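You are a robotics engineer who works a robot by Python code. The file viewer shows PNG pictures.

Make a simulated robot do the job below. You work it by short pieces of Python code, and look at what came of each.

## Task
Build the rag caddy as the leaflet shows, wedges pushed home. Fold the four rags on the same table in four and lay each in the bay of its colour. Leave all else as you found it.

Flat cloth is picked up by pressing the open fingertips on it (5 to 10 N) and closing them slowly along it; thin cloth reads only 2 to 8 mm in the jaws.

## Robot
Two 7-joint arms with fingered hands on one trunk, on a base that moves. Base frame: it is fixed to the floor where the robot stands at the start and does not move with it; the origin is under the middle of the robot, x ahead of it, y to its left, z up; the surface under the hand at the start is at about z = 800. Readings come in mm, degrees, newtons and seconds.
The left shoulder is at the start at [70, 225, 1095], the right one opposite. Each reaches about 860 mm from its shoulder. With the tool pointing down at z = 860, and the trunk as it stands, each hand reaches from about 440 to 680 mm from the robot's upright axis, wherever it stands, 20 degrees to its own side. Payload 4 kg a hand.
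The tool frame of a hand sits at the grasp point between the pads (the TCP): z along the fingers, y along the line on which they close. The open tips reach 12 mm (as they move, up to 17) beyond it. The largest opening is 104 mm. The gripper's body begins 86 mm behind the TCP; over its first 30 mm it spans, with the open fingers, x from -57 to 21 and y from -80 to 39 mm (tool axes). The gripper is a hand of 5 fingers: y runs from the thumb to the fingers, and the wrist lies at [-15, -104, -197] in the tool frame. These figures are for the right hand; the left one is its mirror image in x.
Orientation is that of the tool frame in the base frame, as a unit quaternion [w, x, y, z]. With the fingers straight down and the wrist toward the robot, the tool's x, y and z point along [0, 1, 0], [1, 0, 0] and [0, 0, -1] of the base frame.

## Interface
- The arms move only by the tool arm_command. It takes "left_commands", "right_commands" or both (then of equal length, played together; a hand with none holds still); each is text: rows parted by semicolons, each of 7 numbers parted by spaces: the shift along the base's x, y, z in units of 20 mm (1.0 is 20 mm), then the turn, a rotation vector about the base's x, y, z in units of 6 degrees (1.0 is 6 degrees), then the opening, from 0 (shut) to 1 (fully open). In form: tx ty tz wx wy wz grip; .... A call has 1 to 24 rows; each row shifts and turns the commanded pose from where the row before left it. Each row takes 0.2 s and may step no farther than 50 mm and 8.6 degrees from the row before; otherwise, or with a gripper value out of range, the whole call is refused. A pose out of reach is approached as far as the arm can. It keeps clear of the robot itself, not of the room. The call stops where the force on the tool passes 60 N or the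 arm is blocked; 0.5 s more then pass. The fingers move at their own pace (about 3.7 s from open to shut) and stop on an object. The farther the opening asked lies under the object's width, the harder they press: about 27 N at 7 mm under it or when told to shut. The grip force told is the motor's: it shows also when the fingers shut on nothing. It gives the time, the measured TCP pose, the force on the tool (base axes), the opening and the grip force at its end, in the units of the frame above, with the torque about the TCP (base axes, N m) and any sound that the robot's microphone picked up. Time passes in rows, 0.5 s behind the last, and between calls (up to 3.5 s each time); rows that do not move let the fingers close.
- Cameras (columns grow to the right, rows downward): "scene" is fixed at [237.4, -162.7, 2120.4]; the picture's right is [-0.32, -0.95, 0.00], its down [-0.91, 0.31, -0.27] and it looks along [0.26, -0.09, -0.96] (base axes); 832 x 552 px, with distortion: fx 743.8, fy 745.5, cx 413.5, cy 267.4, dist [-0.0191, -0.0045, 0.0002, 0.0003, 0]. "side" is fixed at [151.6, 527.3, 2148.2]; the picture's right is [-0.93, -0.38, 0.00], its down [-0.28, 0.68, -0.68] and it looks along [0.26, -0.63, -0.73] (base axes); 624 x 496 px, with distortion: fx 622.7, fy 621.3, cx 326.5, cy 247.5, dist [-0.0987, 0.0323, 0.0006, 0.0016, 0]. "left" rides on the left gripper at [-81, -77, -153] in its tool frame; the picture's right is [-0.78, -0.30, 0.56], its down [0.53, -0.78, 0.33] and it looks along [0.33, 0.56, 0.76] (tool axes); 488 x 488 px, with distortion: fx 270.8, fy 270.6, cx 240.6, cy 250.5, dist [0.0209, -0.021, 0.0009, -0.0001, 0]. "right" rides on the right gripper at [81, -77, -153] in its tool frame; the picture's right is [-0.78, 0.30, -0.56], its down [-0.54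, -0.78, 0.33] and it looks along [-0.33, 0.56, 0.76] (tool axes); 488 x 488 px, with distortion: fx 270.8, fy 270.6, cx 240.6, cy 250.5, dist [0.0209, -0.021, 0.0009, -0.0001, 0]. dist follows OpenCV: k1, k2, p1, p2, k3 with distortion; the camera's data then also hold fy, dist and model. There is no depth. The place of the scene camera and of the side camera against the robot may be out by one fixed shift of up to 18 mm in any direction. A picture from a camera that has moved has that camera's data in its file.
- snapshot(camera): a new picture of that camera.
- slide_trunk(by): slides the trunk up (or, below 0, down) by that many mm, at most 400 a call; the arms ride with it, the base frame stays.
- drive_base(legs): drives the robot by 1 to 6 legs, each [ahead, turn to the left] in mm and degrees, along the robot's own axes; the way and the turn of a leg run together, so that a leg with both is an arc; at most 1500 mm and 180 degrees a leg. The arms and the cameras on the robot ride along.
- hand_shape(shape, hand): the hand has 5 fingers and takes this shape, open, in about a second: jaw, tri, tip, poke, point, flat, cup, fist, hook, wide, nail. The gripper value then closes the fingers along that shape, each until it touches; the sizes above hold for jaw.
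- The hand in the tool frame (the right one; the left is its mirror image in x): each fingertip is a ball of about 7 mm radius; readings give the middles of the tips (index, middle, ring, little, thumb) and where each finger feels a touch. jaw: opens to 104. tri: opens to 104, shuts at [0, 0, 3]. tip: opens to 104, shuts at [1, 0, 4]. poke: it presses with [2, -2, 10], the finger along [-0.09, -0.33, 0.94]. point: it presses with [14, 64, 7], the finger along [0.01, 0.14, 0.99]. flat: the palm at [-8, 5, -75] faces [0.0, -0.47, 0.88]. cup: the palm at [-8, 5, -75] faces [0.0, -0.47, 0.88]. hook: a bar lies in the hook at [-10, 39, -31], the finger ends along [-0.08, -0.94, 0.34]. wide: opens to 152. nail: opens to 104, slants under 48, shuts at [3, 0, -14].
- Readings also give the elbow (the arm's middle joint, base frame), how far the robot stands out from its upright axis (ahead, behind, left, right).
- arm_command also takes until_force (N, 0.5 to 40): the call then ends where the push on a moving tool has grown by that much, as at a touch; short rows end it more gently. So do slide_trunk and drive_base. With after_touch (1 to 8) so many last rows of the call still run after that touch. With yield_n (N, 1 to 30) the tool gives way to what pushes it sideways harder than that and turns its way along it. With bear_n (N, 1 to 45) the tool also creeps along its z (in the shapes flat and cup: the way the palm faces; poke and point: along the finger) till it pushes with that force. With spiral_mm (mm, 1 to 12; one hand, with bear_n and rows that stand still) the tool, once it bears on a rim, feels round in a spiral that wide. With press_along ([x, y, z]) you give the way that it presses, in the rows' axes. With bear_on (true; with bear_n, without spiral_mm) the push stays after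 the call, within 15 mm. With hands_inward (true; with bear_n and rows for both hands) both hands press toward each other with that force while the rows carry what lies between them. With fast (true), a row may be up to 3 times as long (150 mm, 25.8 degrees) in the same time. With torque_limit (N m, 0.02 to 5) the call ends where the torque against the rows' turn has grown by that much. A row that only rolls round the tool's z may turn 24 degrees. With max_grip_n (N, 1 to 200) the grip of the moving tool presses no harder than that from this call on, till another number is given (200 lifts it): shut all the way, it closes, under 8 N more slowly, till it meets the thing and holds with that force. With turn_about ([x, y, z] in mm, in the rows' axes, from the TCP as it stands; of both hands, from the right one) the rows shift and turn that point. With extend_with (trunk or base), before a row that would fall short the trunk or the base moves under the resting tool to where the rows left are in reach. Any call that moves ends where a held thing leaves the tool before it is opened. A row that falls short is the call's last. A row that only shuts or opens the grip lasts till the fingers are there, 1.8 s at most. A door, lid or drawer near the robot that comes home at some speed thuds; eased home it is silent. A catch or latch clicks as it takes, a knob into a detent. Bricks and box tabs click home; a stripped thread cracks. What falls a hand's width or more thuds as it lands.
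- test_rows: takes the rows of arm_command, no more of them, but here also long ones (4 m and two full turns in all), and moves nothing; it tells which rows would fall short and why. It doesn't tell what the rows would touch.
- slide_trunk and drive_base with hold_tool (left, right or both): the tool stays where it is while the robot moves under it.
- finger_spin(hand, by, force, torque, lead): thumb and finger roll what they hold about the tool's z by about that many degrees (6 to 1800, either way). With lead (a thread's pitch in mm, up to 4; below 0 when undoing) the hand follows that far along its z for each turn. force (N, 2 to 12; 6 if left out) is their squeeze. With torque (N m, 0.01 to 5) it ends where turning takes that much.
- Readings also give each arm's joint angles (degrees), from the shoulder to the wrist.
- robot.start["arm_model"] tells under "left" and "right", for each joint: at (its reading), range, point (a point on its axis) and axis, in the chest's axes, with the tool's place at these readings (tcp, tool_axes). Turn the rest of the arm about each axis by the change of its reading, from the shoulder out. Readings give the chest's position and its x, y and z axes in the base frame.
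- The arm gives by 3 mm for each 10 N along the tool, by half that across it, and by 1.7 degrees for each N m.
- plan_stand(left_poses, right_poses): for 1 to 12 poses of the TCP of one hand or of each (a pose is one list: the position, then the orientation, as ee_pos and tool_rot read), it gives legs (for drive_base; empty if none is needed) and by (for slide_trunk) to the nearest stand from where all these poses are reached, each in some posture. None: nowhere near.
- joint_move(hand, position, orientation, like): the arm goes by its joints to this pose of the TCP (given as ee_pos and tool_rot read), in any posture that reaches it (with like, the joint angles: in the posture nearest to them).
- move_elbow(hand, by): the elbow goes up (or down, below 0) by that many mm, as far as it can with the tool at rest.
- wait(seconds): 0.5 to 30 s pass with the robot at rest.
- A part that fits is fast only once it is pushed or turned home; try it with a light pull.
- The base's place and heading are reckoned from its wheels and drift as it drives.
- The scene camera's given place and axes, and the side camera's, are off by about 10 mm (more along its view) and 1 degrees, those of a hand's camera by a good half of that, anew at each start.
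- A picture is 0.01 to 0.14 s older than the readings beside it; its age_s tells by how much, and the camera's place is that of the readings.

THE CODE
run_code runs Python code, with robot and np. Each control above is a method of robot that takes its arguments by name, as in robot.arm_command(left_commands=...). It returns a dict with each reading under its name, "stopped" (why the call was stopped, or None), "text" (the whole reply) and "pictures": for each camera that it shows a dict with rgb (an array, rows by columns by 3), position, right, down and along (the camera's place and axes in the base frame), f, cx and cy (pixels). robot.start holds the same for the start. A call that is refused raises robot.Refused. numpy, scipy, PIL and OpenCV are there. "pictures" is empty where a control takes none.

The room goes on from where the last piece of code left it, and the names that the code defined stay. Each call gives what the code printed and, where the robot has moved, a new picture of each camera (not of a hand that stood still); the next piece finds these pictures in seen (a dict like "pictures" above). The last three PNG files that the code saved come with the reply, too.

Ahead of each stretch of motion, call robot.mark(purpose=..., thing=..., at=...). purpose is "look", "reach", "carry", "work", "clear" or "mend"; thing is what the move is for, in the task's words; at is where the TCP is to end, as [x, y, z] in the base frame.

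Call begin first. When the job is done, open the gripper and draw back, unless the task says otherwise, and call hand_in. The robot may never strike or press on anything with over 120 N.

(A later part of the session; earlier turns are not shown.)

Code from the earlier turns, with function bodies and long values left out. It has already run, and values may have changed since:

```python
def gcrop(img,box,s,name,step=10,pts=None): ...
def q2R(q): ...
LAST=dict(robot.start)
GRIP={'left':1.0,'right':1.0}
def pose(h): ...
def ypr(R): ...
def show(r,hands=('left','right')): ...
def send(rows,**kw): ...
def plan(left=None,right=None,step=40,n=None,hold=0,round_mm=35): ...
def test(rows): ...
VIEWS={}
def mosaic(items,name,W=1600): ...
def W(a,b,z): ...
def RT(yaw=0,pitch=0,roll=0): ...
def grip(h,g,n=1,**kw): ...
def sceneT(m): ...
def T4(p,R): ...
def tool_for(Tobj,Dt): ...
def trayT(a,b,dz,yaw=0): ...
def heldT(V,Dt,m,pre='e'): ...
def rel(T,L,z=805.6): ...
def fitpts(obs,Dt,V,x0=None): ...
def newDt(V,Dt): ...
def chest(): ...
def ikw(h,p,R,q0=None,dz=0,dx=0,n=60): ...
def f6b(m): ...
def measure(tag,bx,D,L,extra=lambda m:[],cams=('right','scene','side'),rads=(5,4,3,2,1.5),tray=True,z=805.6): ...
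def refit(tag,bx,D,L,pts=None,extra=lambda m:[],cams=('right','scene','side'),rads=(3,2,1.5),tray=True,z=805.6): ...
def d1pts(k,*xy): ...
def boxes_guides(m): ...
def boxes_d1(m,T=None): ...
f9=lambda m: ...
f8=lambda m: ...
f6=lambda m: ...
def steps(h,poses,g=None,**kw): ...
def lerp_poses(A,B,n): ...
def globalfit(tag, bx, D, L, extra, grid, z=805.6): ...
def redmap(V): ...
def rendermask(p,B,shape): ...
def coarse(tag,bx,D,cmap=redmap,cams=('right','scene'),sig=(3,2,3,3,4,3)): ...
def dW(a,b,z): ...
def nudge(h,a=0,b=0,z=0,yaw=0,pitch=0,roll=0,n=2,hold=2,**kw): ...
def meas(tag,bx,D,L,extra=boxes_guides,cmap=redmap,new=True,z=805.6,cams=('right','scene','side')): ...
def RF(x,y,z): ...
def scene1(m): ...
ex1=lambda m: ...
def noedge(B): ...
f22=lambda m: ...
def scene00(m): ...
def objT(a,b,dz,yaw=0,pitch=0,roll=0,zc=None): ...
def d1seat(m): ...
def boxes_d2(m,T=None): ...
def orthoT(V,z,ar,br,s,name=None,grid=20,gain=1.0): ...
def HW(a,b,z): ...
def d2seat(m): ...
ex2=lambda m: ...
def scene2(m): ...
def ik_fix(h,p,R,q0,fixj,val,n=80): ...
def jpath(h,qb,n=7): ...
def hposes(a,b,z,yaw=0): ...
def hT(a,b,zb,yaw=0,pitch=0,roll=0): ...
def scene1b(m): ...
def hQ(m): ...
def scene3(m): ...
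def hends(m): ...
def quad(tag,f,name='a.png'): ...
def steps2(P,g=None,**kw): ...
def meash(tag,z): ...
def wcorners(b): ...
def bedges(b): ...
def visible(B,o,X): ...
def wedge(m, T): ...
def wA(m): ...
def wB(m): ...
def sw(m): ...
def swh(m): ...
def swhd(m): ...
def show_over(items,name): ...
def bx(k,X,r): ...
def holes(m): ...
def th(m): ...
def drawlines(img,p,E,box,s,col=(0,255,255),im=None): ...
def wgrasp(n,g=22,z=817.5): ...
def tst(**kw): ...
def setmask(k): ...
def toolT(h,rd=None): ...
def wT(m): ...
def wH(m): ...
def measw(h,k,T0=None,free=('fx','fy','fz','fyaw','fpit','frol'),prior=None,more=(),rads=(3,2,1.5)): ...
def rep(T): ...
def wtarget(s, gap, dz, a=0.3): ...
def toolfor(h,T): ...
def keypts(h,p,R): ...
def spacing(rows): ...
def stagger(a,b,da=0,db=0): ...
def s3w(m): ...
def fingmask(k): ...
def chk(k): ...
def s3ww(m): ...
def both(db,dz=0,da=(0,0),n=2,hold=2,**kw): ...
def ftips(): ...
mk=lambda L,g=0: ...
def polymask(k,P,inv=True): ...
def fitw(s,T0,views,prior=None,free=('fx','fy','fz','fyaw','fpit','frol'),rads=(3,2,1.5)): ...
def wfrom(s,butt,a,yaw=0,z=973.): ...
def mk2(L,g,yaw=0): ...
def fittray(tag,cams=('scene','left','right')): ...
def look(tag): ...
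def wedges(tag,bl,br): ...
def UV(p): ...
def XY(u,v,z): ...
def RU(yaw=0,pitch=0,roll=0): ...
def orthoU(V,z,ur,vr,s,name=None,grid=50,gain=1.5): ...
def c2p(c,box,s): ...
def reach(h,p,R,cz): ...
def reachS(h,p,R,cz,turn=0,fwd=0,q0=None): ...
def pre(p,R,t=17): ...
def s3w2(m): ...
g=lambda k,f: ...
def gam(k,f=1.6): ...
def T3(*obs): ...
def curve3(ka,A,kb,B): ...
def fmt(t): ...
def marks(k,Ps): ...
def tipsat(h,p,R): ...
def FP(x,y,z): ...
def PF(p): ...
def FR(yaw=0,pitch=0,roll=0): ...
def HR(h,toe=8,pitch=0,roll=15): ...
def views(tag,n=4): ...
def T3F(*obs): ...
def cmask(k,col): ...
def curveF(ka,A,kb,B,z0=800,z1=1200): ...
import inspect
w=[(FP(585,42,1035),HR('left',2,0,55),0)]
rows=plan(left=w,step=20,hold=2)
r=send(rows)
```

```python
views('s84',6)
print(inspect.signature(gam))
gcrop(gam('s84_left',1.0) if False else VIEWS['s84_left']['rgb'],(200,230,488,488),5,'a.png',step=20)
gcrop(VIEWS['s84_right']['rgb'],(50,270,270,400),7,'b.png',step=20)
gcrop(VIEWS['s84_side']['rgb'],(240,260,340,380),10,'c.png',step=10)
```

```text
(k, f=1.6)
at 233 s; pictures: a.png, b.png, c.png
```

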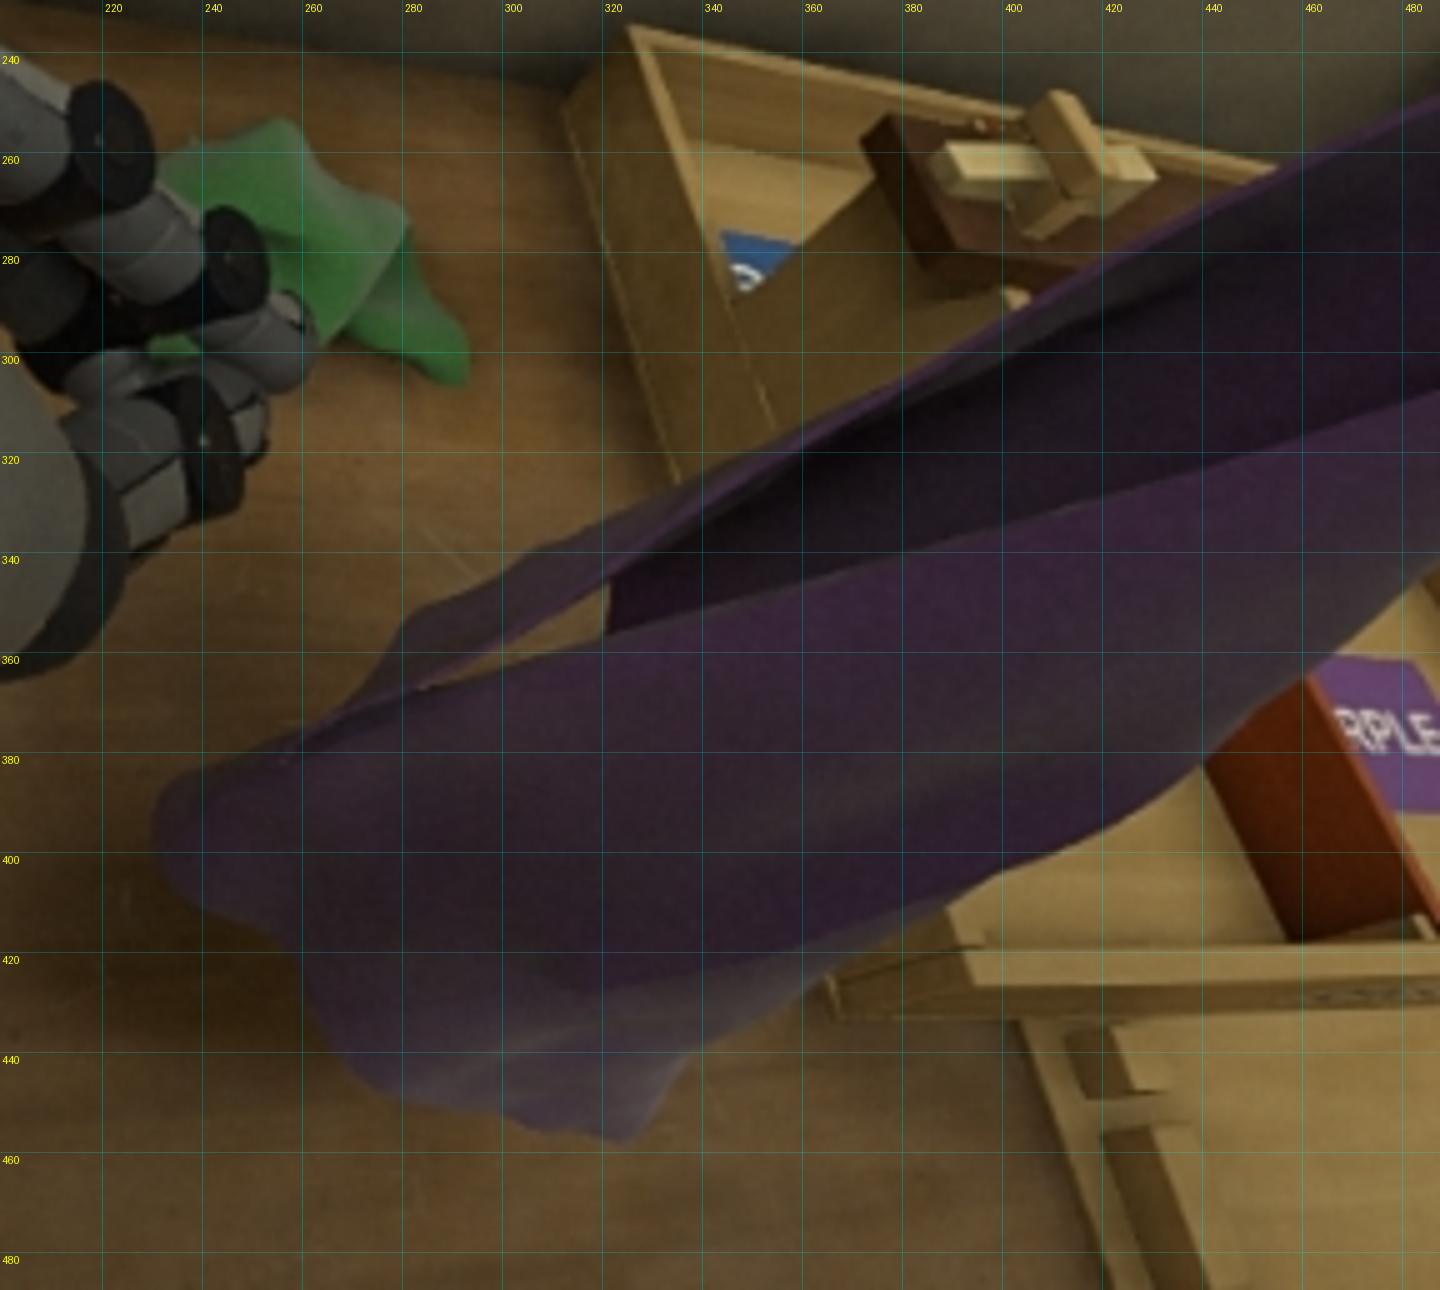

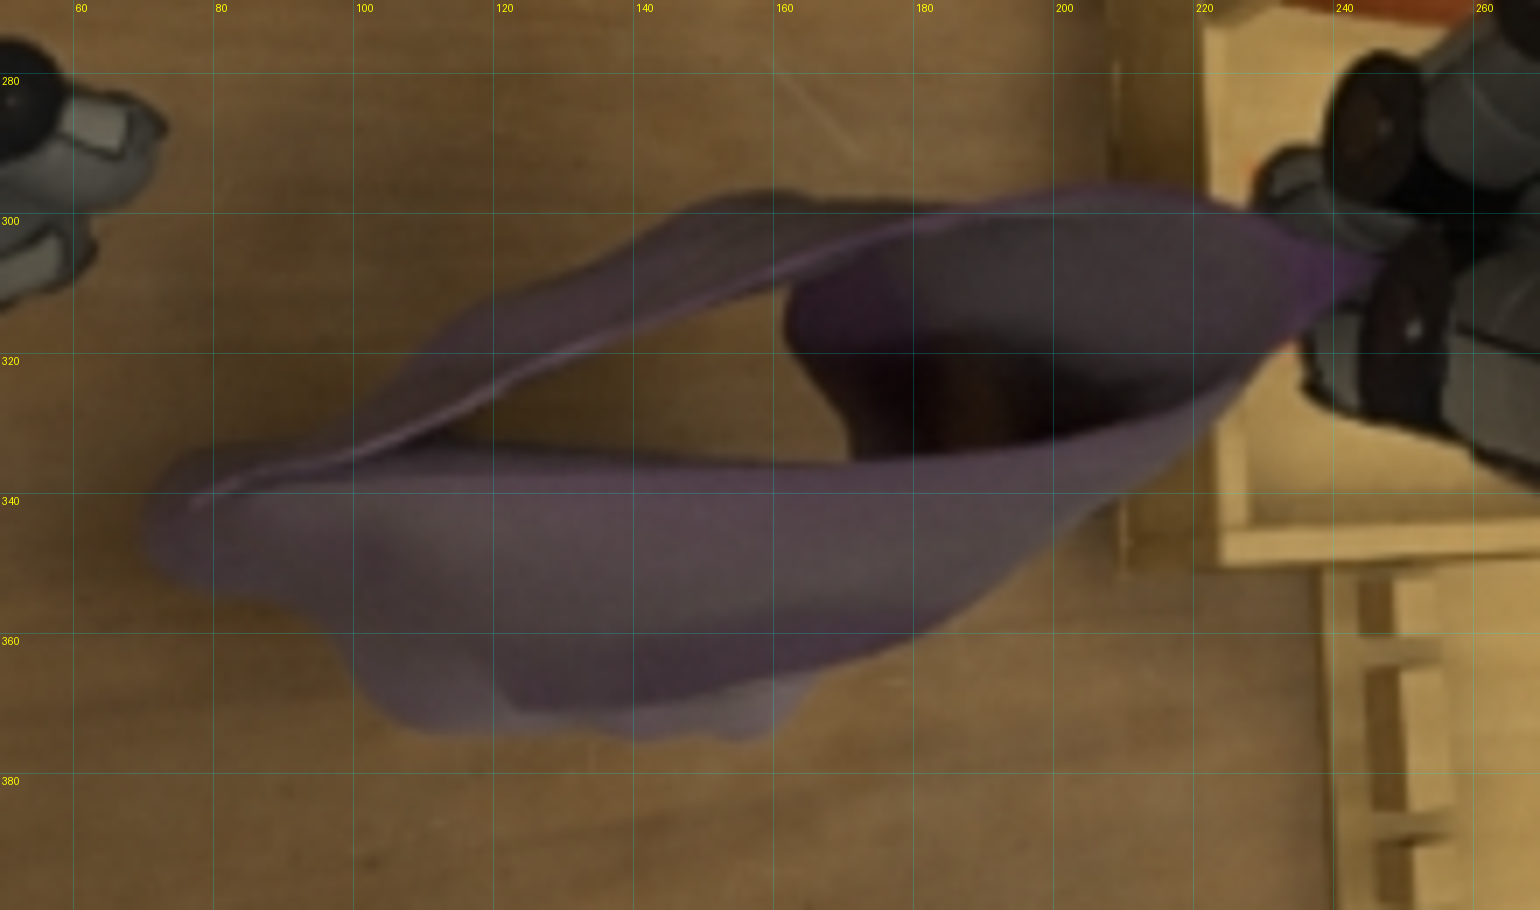

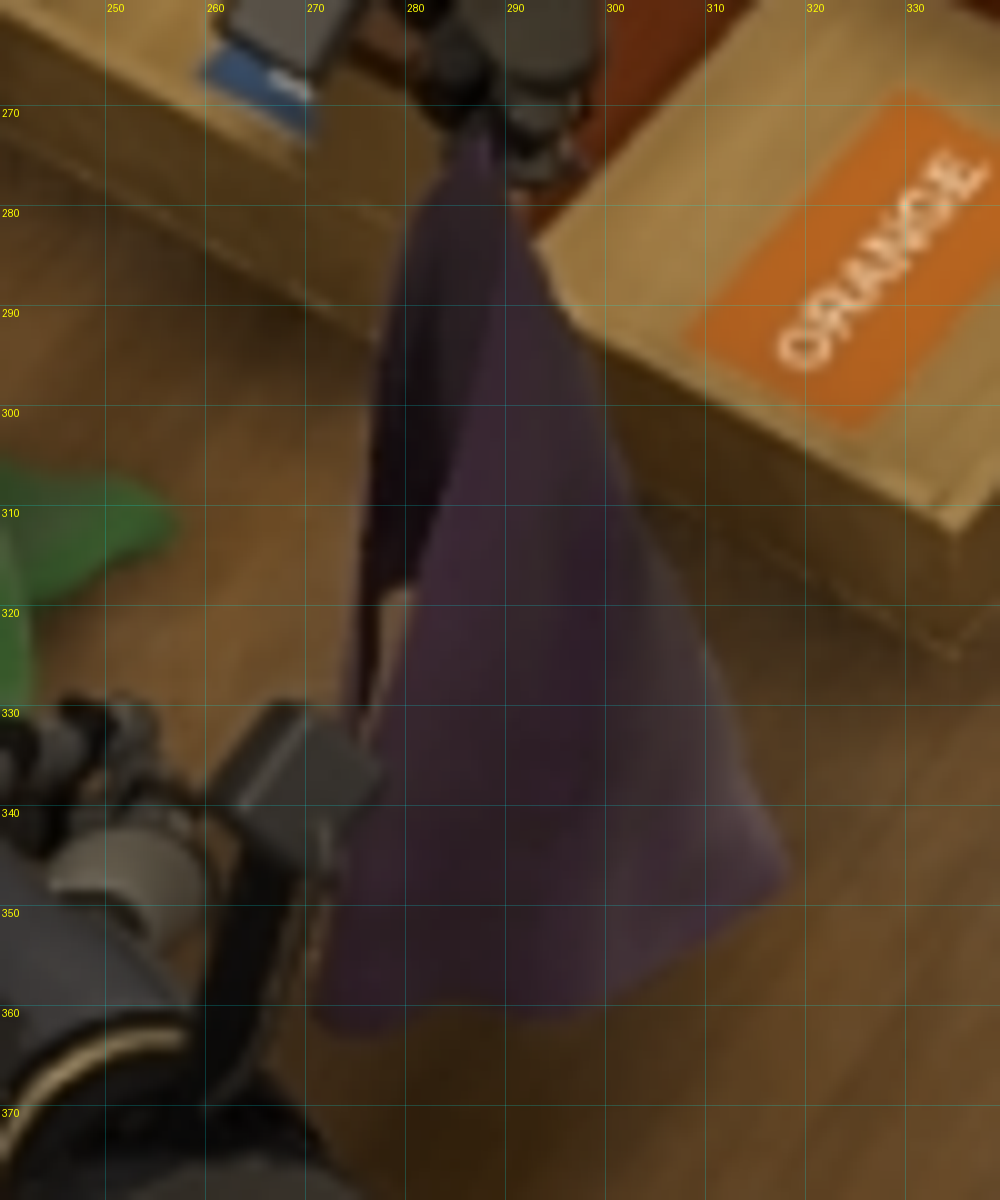

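```python
np.set_printoptions(suppress=True,precision=1,linewidth=150)
A=[(205,296),(190,300),(180,302),(160,308),(140,316),(120,325),(110,330),(100,334),(85,337),(77,341)]
B=[(488,249),(440,271),(400,292),(360,315),(330,336),(300,357),(283,367),(265,374),(256,381)]
print(curveF('s84_right',A,'s84_left',B,850,1170))
A=[(200,332),(180,335),(160,335),(140,334),(120,333),(100,333),(85,333),(72,338)]
B=[(488,308),(440,323),(400,335),(360,347),(320,357),(290,365),(265,374),(245,381),(232,390)]
print(curveF('s84_right',A,'s84_left',B,850,1170))
print(T3F(('s84_right',(77,341)),('s84_left',(256,381))))
print(T3F(('s84_right',(70,344)),('s84_left',(231,397)),('s84_side',(272,361))))
print(T3F(('s84_right',(116,314)),('s84_left',(282,353))))
print(LAST['left_fingertips'])
```

```text
[[ 546.8  -42.3 1134.9    2.7]
 [ 547.   -31.8 1131.8    0.1]
 [ 548.3  -28.8 1121.6    0.2]
 [ 549.4  -20.4 1103.2    0. ]
 [ 548.7   -9.5 1088.     0.2]
 [ 548.4   -2.2 1052.1    0. ]
 [ 547.9    2.  1030.3    0. ]
 [ 548.3    6.5 1005.2    0.1]
 [ 550.2   17.5  991.7    1.3]
 [ 547.8   26.  1007.3    2.1]]
[[ 523.6  -40.1 1117.     6.7]
 [ 526.3  -24.3 1118.     0.2]
 [ 530.4  -18.7 1094.5    0.3]
 [ 536.1  -13.7 1061.7    0.1]
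 [ 542.8   -5.6 1030.     0.1]
 [ 550.     4.2  991.4    0.1]
 [ 557.3   11.3  942.9    0.1]
 [ 556.5   23.4  932.1    1.6]]
(array([548.1,  24. , 987.1]), [0.7, 0.7])
(array([550.9,  26.8, 935. ]), [0.5, 1.2, 1.7])
(array([566.6, -18.9, 968. ]), [0.5, 0.5])
[[-9.4, 4.9, 4.0], [10.6, 1.9, 2.9], [25.3, -6.2, -59.9], [37.1, -6.9, -64.7], [-0.9, -0.8, 1.5]]
at 233 s; pictures: none, as the robot has not moved
```

```python
for t in range(74,84):
    k=f's{t}_left'
    if k in VIEWS:
        rd=VIEWS[k]['read']; print(t,PF(np.array(rd['left_ee_pos'])),ypr(q2R(rd['left_tool_rot'])),rd['left_width'],'R',PF(np.array(rd['right_ee_pos'])))
print(T3F(('s82_right',(96,289)),('s82_left',(252,316))))
its=[]
for t in (78,79,80,81):
    if f's{t}_left' in VIEWS: its.append((VIEWS[f's{t}_left']['rgb'],(168,200,488,488),1.25))
for t in (78,79,80,81):
    if f's{t}_right' in VIEWS: its.append((VIEWS[f's{t}_right']['rgb'],(30,220,260,400),1.73))
mosaic(its,'a.png')
```

```text
74 [529.2  16.3 984. ] [ -3.9  -0.3 -60.1] 38.2 R [ 530.1  -60.3 1159.9]
75 [529.2  16.3 984. ] [ -3.9  -0.3 -60.1] 38.2 R [ 530.1  -60.3 1159.9]
76 [528.8  61.6 949.6] [ -3.6  -0.1 -70.1] 37.4 R [ 530.   -60.6 1159.7]
77 [545.1  68.2 992.5] [  0.3   0.2 -65.9] 37.4 R [ 530.3  -59.8 1159.7]
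78 [543.2  17.4 986.9] [  0.4  -0.2 -66.1] 0.0 R [ 530.1  -59.6 1159.2]
79 [ 571.5   29.4 1003. ] [ -0.1   0.  -64.3] 0.0 R [ 530.1  -59.8 1159.8]
80 [585.4  10.4 988.7] [  4.5   0.2 -65.6] 24.5 R [ 530.2  -59.7 1159.8]
81 [601.5  13.9 991. ] [  4.5   0.2 -65.6] 0.0 R [ 530.2  -59.7 1159.7]
82 [601.5  13.9 991. ] [  4.5   0.2 -65.6] 0.0 R [ 530.2  -59.7 1159.7]
83 [ 584.2   42.6 1035.2] [  2.2  -0.  -55. ] 0.0 R [ 530.1  -59.8 1159.6]
(array([597.3,  -0.6, 985.8]), [1.1, 1.1])
at 233 s; pictures: a.png
```

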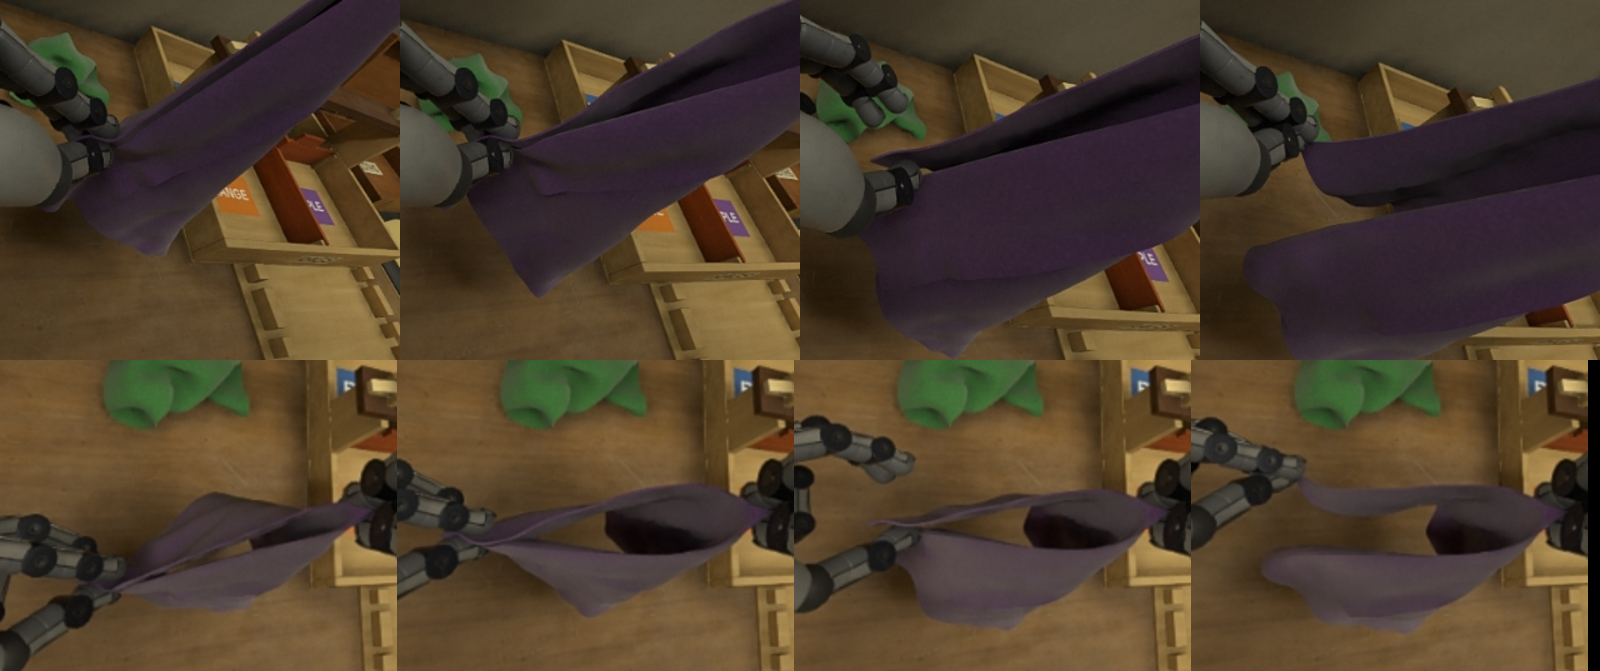

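```python
RL=HR('left',0,0,64)
robot.mark(purpose='mend',thing='purple rag',at=list(map(float,FP(585,-7,1015))))
w=[(FP(558,28,1047),RL,0.26),(FP(556,-7,1044),RL,0.26),(FP(585,-7,1015),RL,0.26)]
rows=plan(left=w,step=14,hold=1,round_mm=8); print(len(rows['left']),fmt(test(rows))); print(spacing(rows))
```

```text
12 every row is in reach
[145, 147, 150, 147, 140, 134, 130, 139, 149, 157, 156, 156]
at 233 s; pictures: scene, side
```

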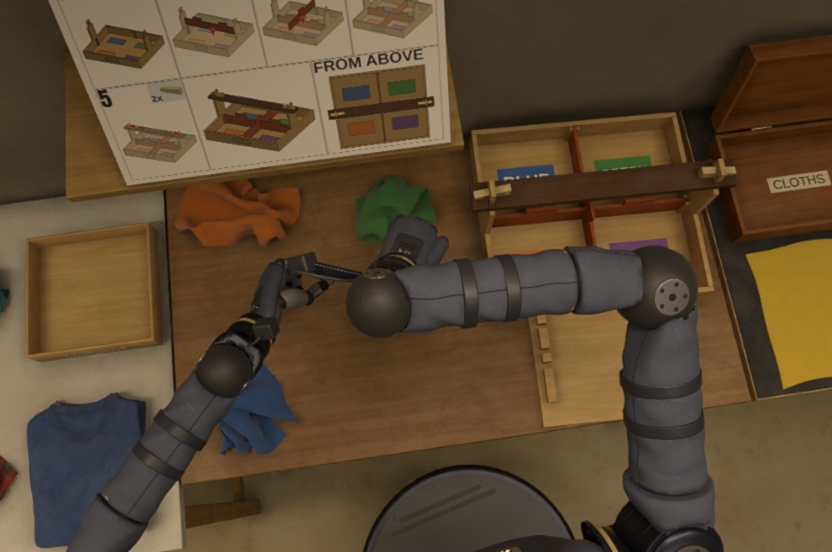

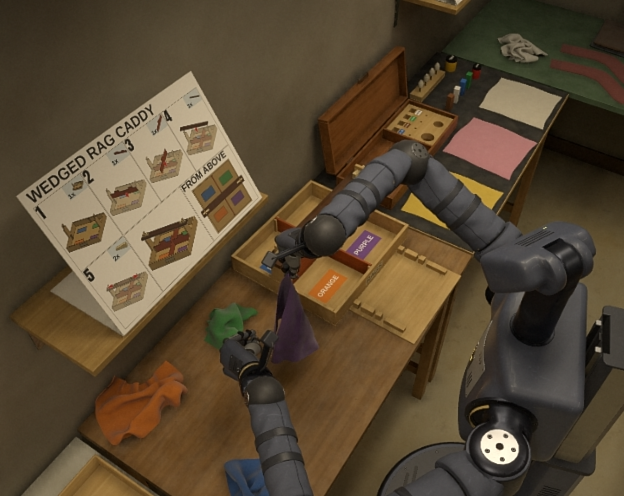

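```python
for r_ in rows['left']: r_[6]=0.26
r=send(rows); show(r,['left'])
views('s85',3)
mosaic([(VIEWS['s85_left']['rgb'],(128,160,488,488),2.2),(VIEWS['s85_right']['rgb'],(30,220,260,400),3.4)],'a.png')
```

```text
t 235.4 stopped: None
  left [563.3, -173.0, 1014.3] ypr [  4.6  -0.  -64. ] F [-3.2, -0.8, 0.5] M [-0.01, 0.07, 0.73] w 27.4 gf 0.1 q [ 75.  44. -82. 106.  51. -24. 104.] el [260.0, 252.0, 1089.0]
  > left joints allow a turn about the tool's z of: [360.0, -160.0]
at 236 s; pictures: scene, left, side, a.png
```

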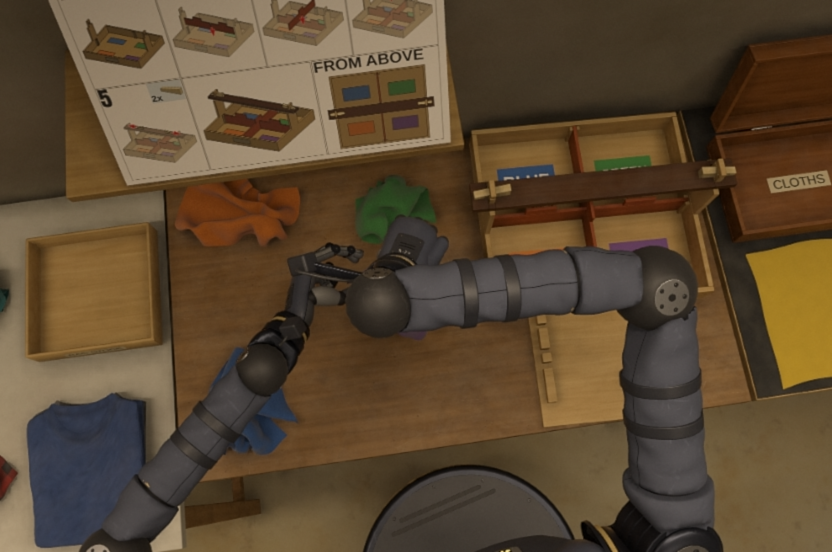

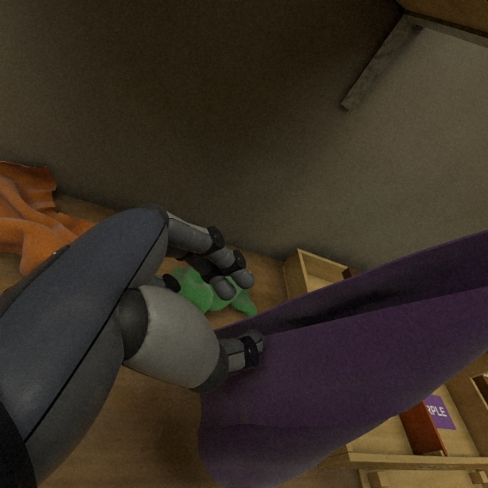

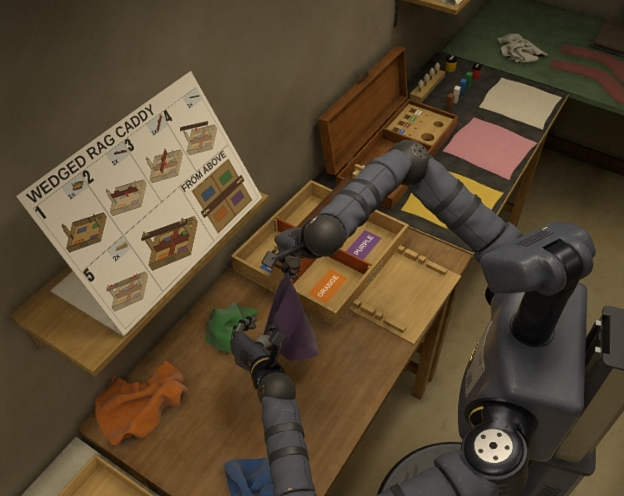

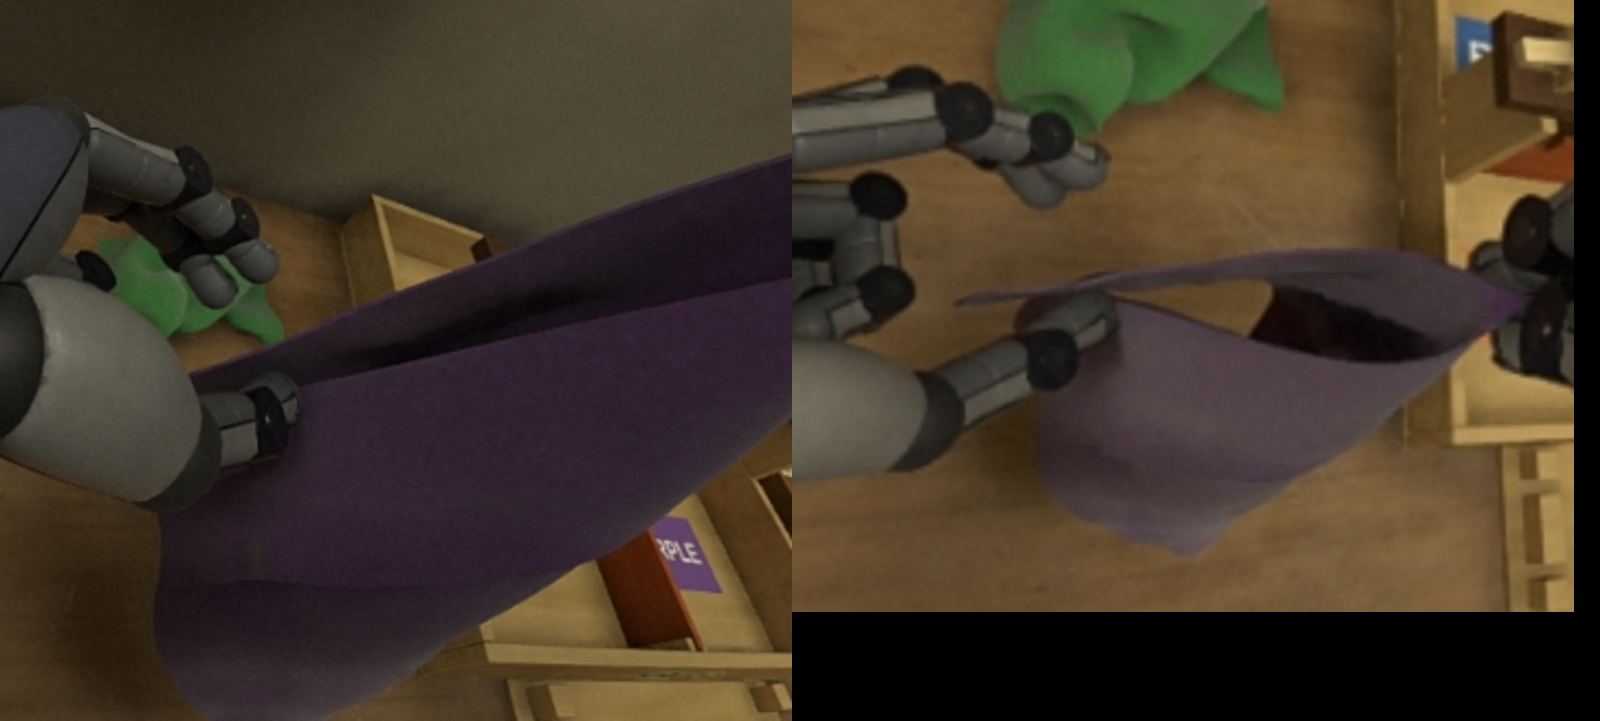

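```python
robot.mark(purpose='mend',thing='purple rag',at=list(map(float,FP(608,4,997))))
w=[(FP(591,9,1000),RL,0.26),(FP(608,4,997),RL,0.26)]
rows=plan(left=w,step=12,hold=1,round_mm=5); print(len(rows['left']),fmt(test(rows)))
r=send(rows); show(r,['left'])
views('s86',3)
mosaic([(VIEWS['s86_left']['rgb'],(128,160,488,488),2.2),(VIEWS['s86_right']['rgb'],(30,220,260,400),3.4)],'a.png')
```

```text
6 every row is in reach
t 237.0 stopped: None
  left [585.0, -160.1, 997.1] ypr [  4.    0.1 -64. ] F [-3.6, -2.0, 0.4] M [-0.16, 0.1, 0.68] w 27.4 gf 0.0 q [ 77.  43. -87. 100.  59. -18.  96.] el [264.0, 249.0, 1097.0]
  > left joints allow a turn about the tool's z of: [140.0, -160.0]
at 239 s; pictures: scene, left, side, a.png
```

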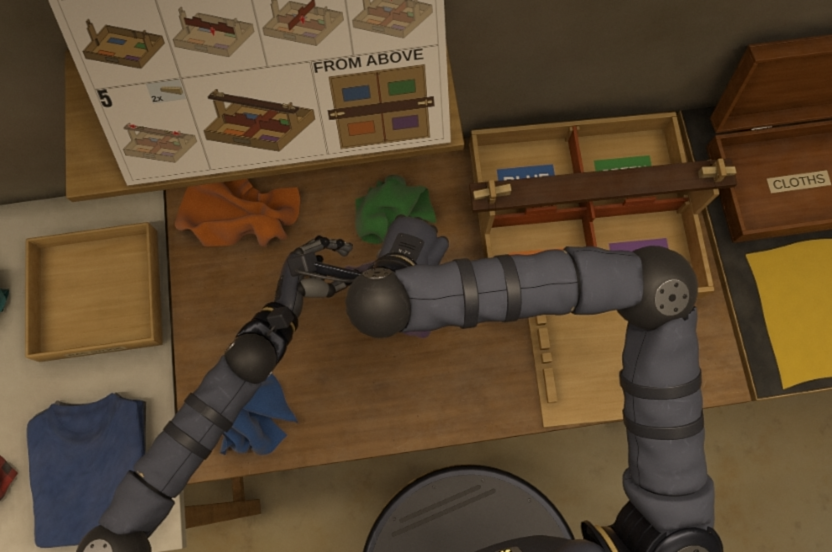

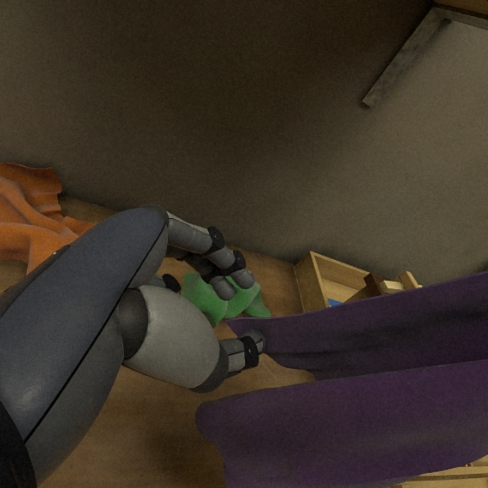

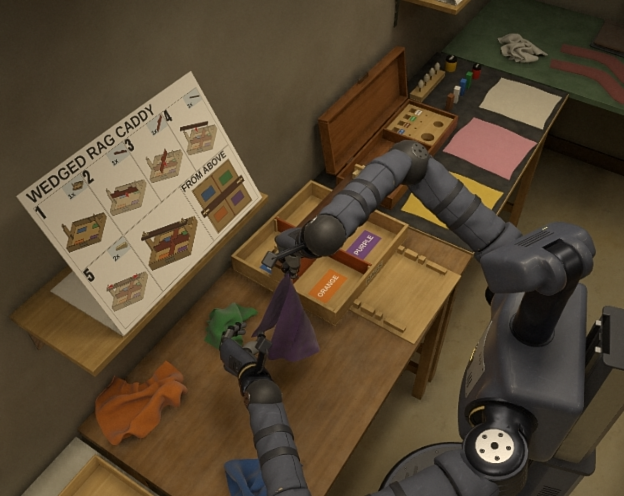

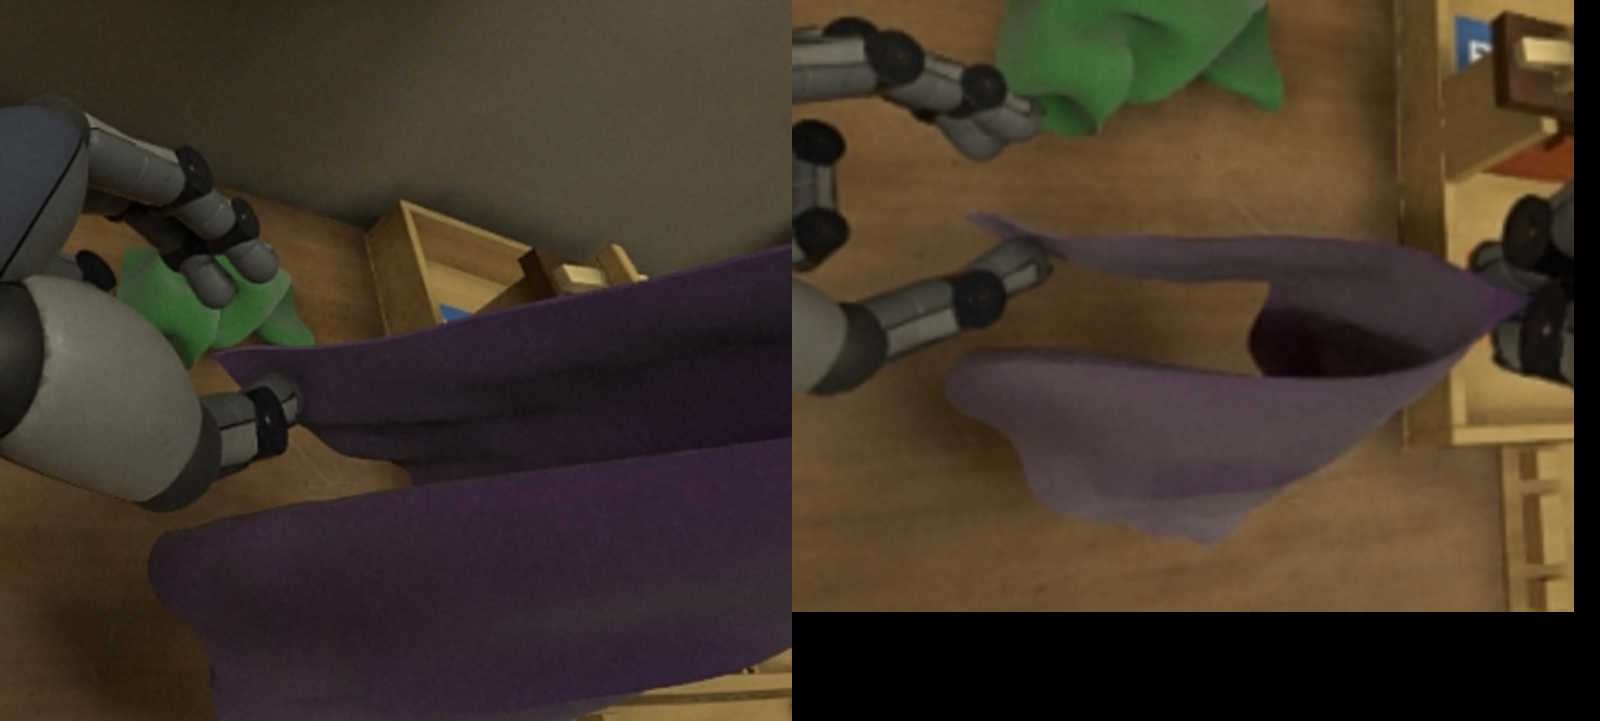

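```python
print(T3F(('s86_right',(81.8,283.5)),('s86_left',(226.2,320.5))))
p,R=pose('left'); print([PF(x) for x in tipsat('left',p,R)])
robot.mark(purpose='reach',thing='purple rag',at=list(map(float,FP(592,-2,996))))
w=[(FP(592,-2,996),RL,0)]
rows=plan(left=w,n=5,hold=3)
for r_ in rows['left']: r_[6]=0
r=send(rows); show(r,['left'])
views('s87',3)
mosaic([(VIEWS['s87_left']['rgb'],(128,160,488,488),2.2),(VIEWS['s87_right']['rgb'],(30,220,260,400),3.4)],'a.png')
```

```text
(array([603.3,  11.5, 991.8]), [0.3, 0.3])
[array([ 629.3,   -3.7, 1003.9]), array([628.9,   3.8, 988.6]), array([586. ,   1.1, 995.7])]
t 240.9 stopped: None
  left [570.0, -166.7, 996.6] ypr [  4.1  -0.  -64. ] F [-2.7, -1.5, 1.5] M [0.09, 0.33, 0.55] w 0.0 gf 26.6 q [ 74.  44. -84. 104.  53. -21. 100.] el [259.0, 251.0, 1084.0]
  > left_mean force: [-2.88, -0.71, 1.06]
  > right_mean force: [-2.81, -1.26, -0.94]
  > left joints allow a turn about the tool's z of: [360.0, -160.0]
at 246 s; pictures: scene, left, side, a.png
```

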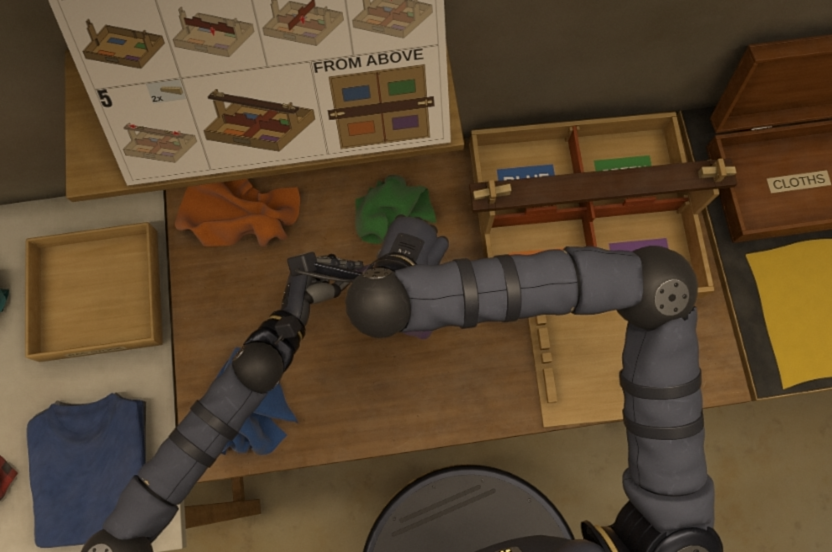

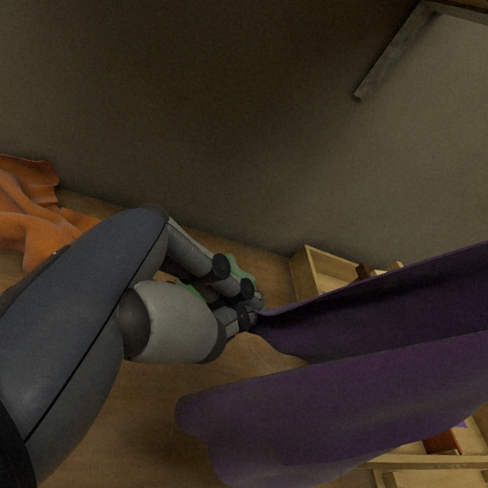

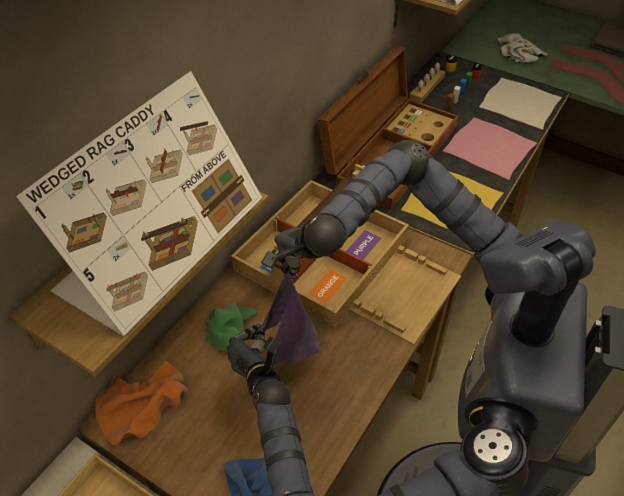

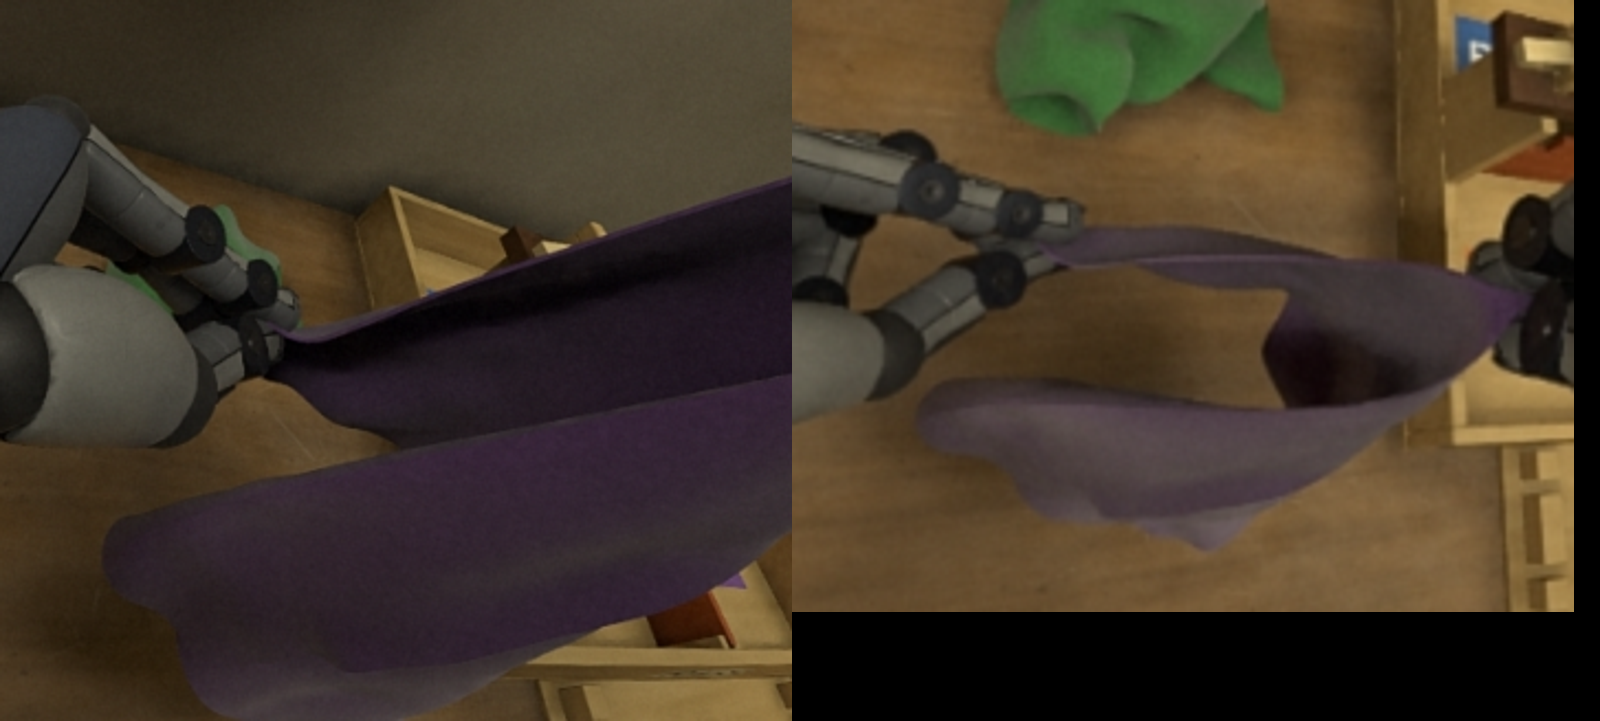

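```python
wl=[(FP(588,70,1040),HR('left',5,0,40),0),(FP(575,112,1110),HR('left',8,0,15),0)]
wr=[(FP(555,-72,1135),HR('right',-15,0,10),0),(FP(575,-82,1095),HR('right',8,0,22),0)]
rows=plan(left=wl,right=wr,step=30,hold=1); print(len(rows['left']),fmt(test(rows))); print(spacing(rows))
def track(rows,h):
    p,R=pose(h); P=[]
    for r_ in rows[h]:
        p=p+np.array(r_[:3])*20; P.append(p.copy())
    return np.array(P)
print(np.linalg.norm(track(rows,'left')-track(rows,'right'),axis=1))
print(PF(W(0,190,1000)),PF(W(-174,194,858)),PF(W(174,194,858)),PF(W(-380,150,826)))
```

```text
13 every row is in reach
[164, 163, 153, 147, 144, 141, 138, 137, 141, 147, 155, 159, 159]
[179.6 174.  170.8 170.  171.6 173.1 171.4 172.  175.8 182.5 189.8 194.6 194.6]
[ 635.  -256.4 1000. ] [ 469.5 -202.6  858. ] [ 802.8 -302.6  858. ] [ 259.5 -185.6  826. ]
at 246 s; pictures: scene, side
```

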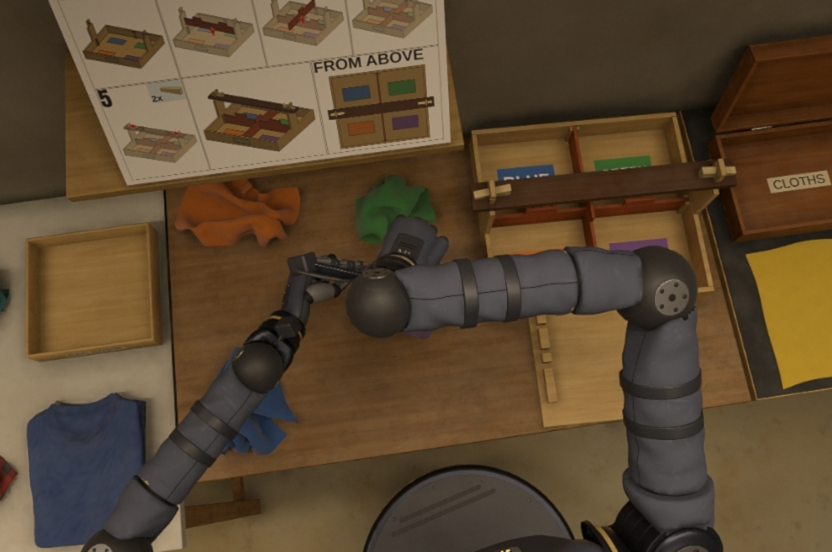

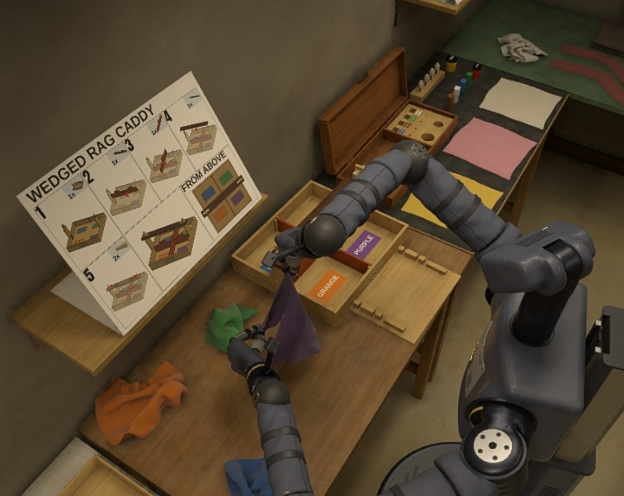

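```python
wl=[(FP(586,72,1042),HR('left',5,0,42),0),(FP(570,112,1115),HR('left',8,0,15),0)]
wr=[(FP(553,-68,1135),HR('right',-15,0,10),0),(FP(570,-64,1092),HR('right',8,0,28),0)]
rows=plan(left=wl,right=wr,step=30,hold=1); print(len(rows['left']),fmt(test(rows))); sp=spacing(rows); print(sp)
print(np.linalg.norm(track(rows,'left')-track(rows,'right'),axis=1))
assert min(sp)>110
robot.mark(purpose='work',thing='purple rag',at=list(map(float,FP(570,112,1115))))
r=send(rows); show(r)
views('s88',3)
mosaic([(VIEWS['s88_left']['rgb'],(128,160,488,488),2.2),(VIEWS['s88_right']['rgb'],(0,160,360,488),2.2)],'a.png')
```

```text
13 every row is in reach
[165, 162, 153, 147, 145, 141, 138, 138, 142, 148, 155, 160, 160]
[179.1 172.8 169.2 168.6 170.4 168.9 164.7 163.2 164.5 168.7 173.9 177.5 177.5]
t 248.5 stopped: None
  left [538.9, -55.4, 1114.6] ypr [ -3.7  -0.2 -15.1] F [-2.0, -1.0, -1.9] M [-0.04, -0.35, 0.05] w 0.0 gf 26.5 q [114.  45. -95. 102.  88. -64.  59.] el [244.0, 254.0, 1251.0]
  right [552.4, -230.7, 1092.6] ypr [11.9 -0.2 27.9] F [-1.1, -2.6, 1.6] M [0.17, 0.12, 0.07] w 0.0 gf 26.5 q [101.  44. -85. 104.  82. -59.  67.] el [328.0, -625.0, 1200.0]
  > left joints allow a turn about the tool's z of: [140.0, -140.0]
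  > right joints allow a turn about the tool's z of: [140.0, -140.0]
at 250 s; pictures: scene, right, left, side, a.png
```

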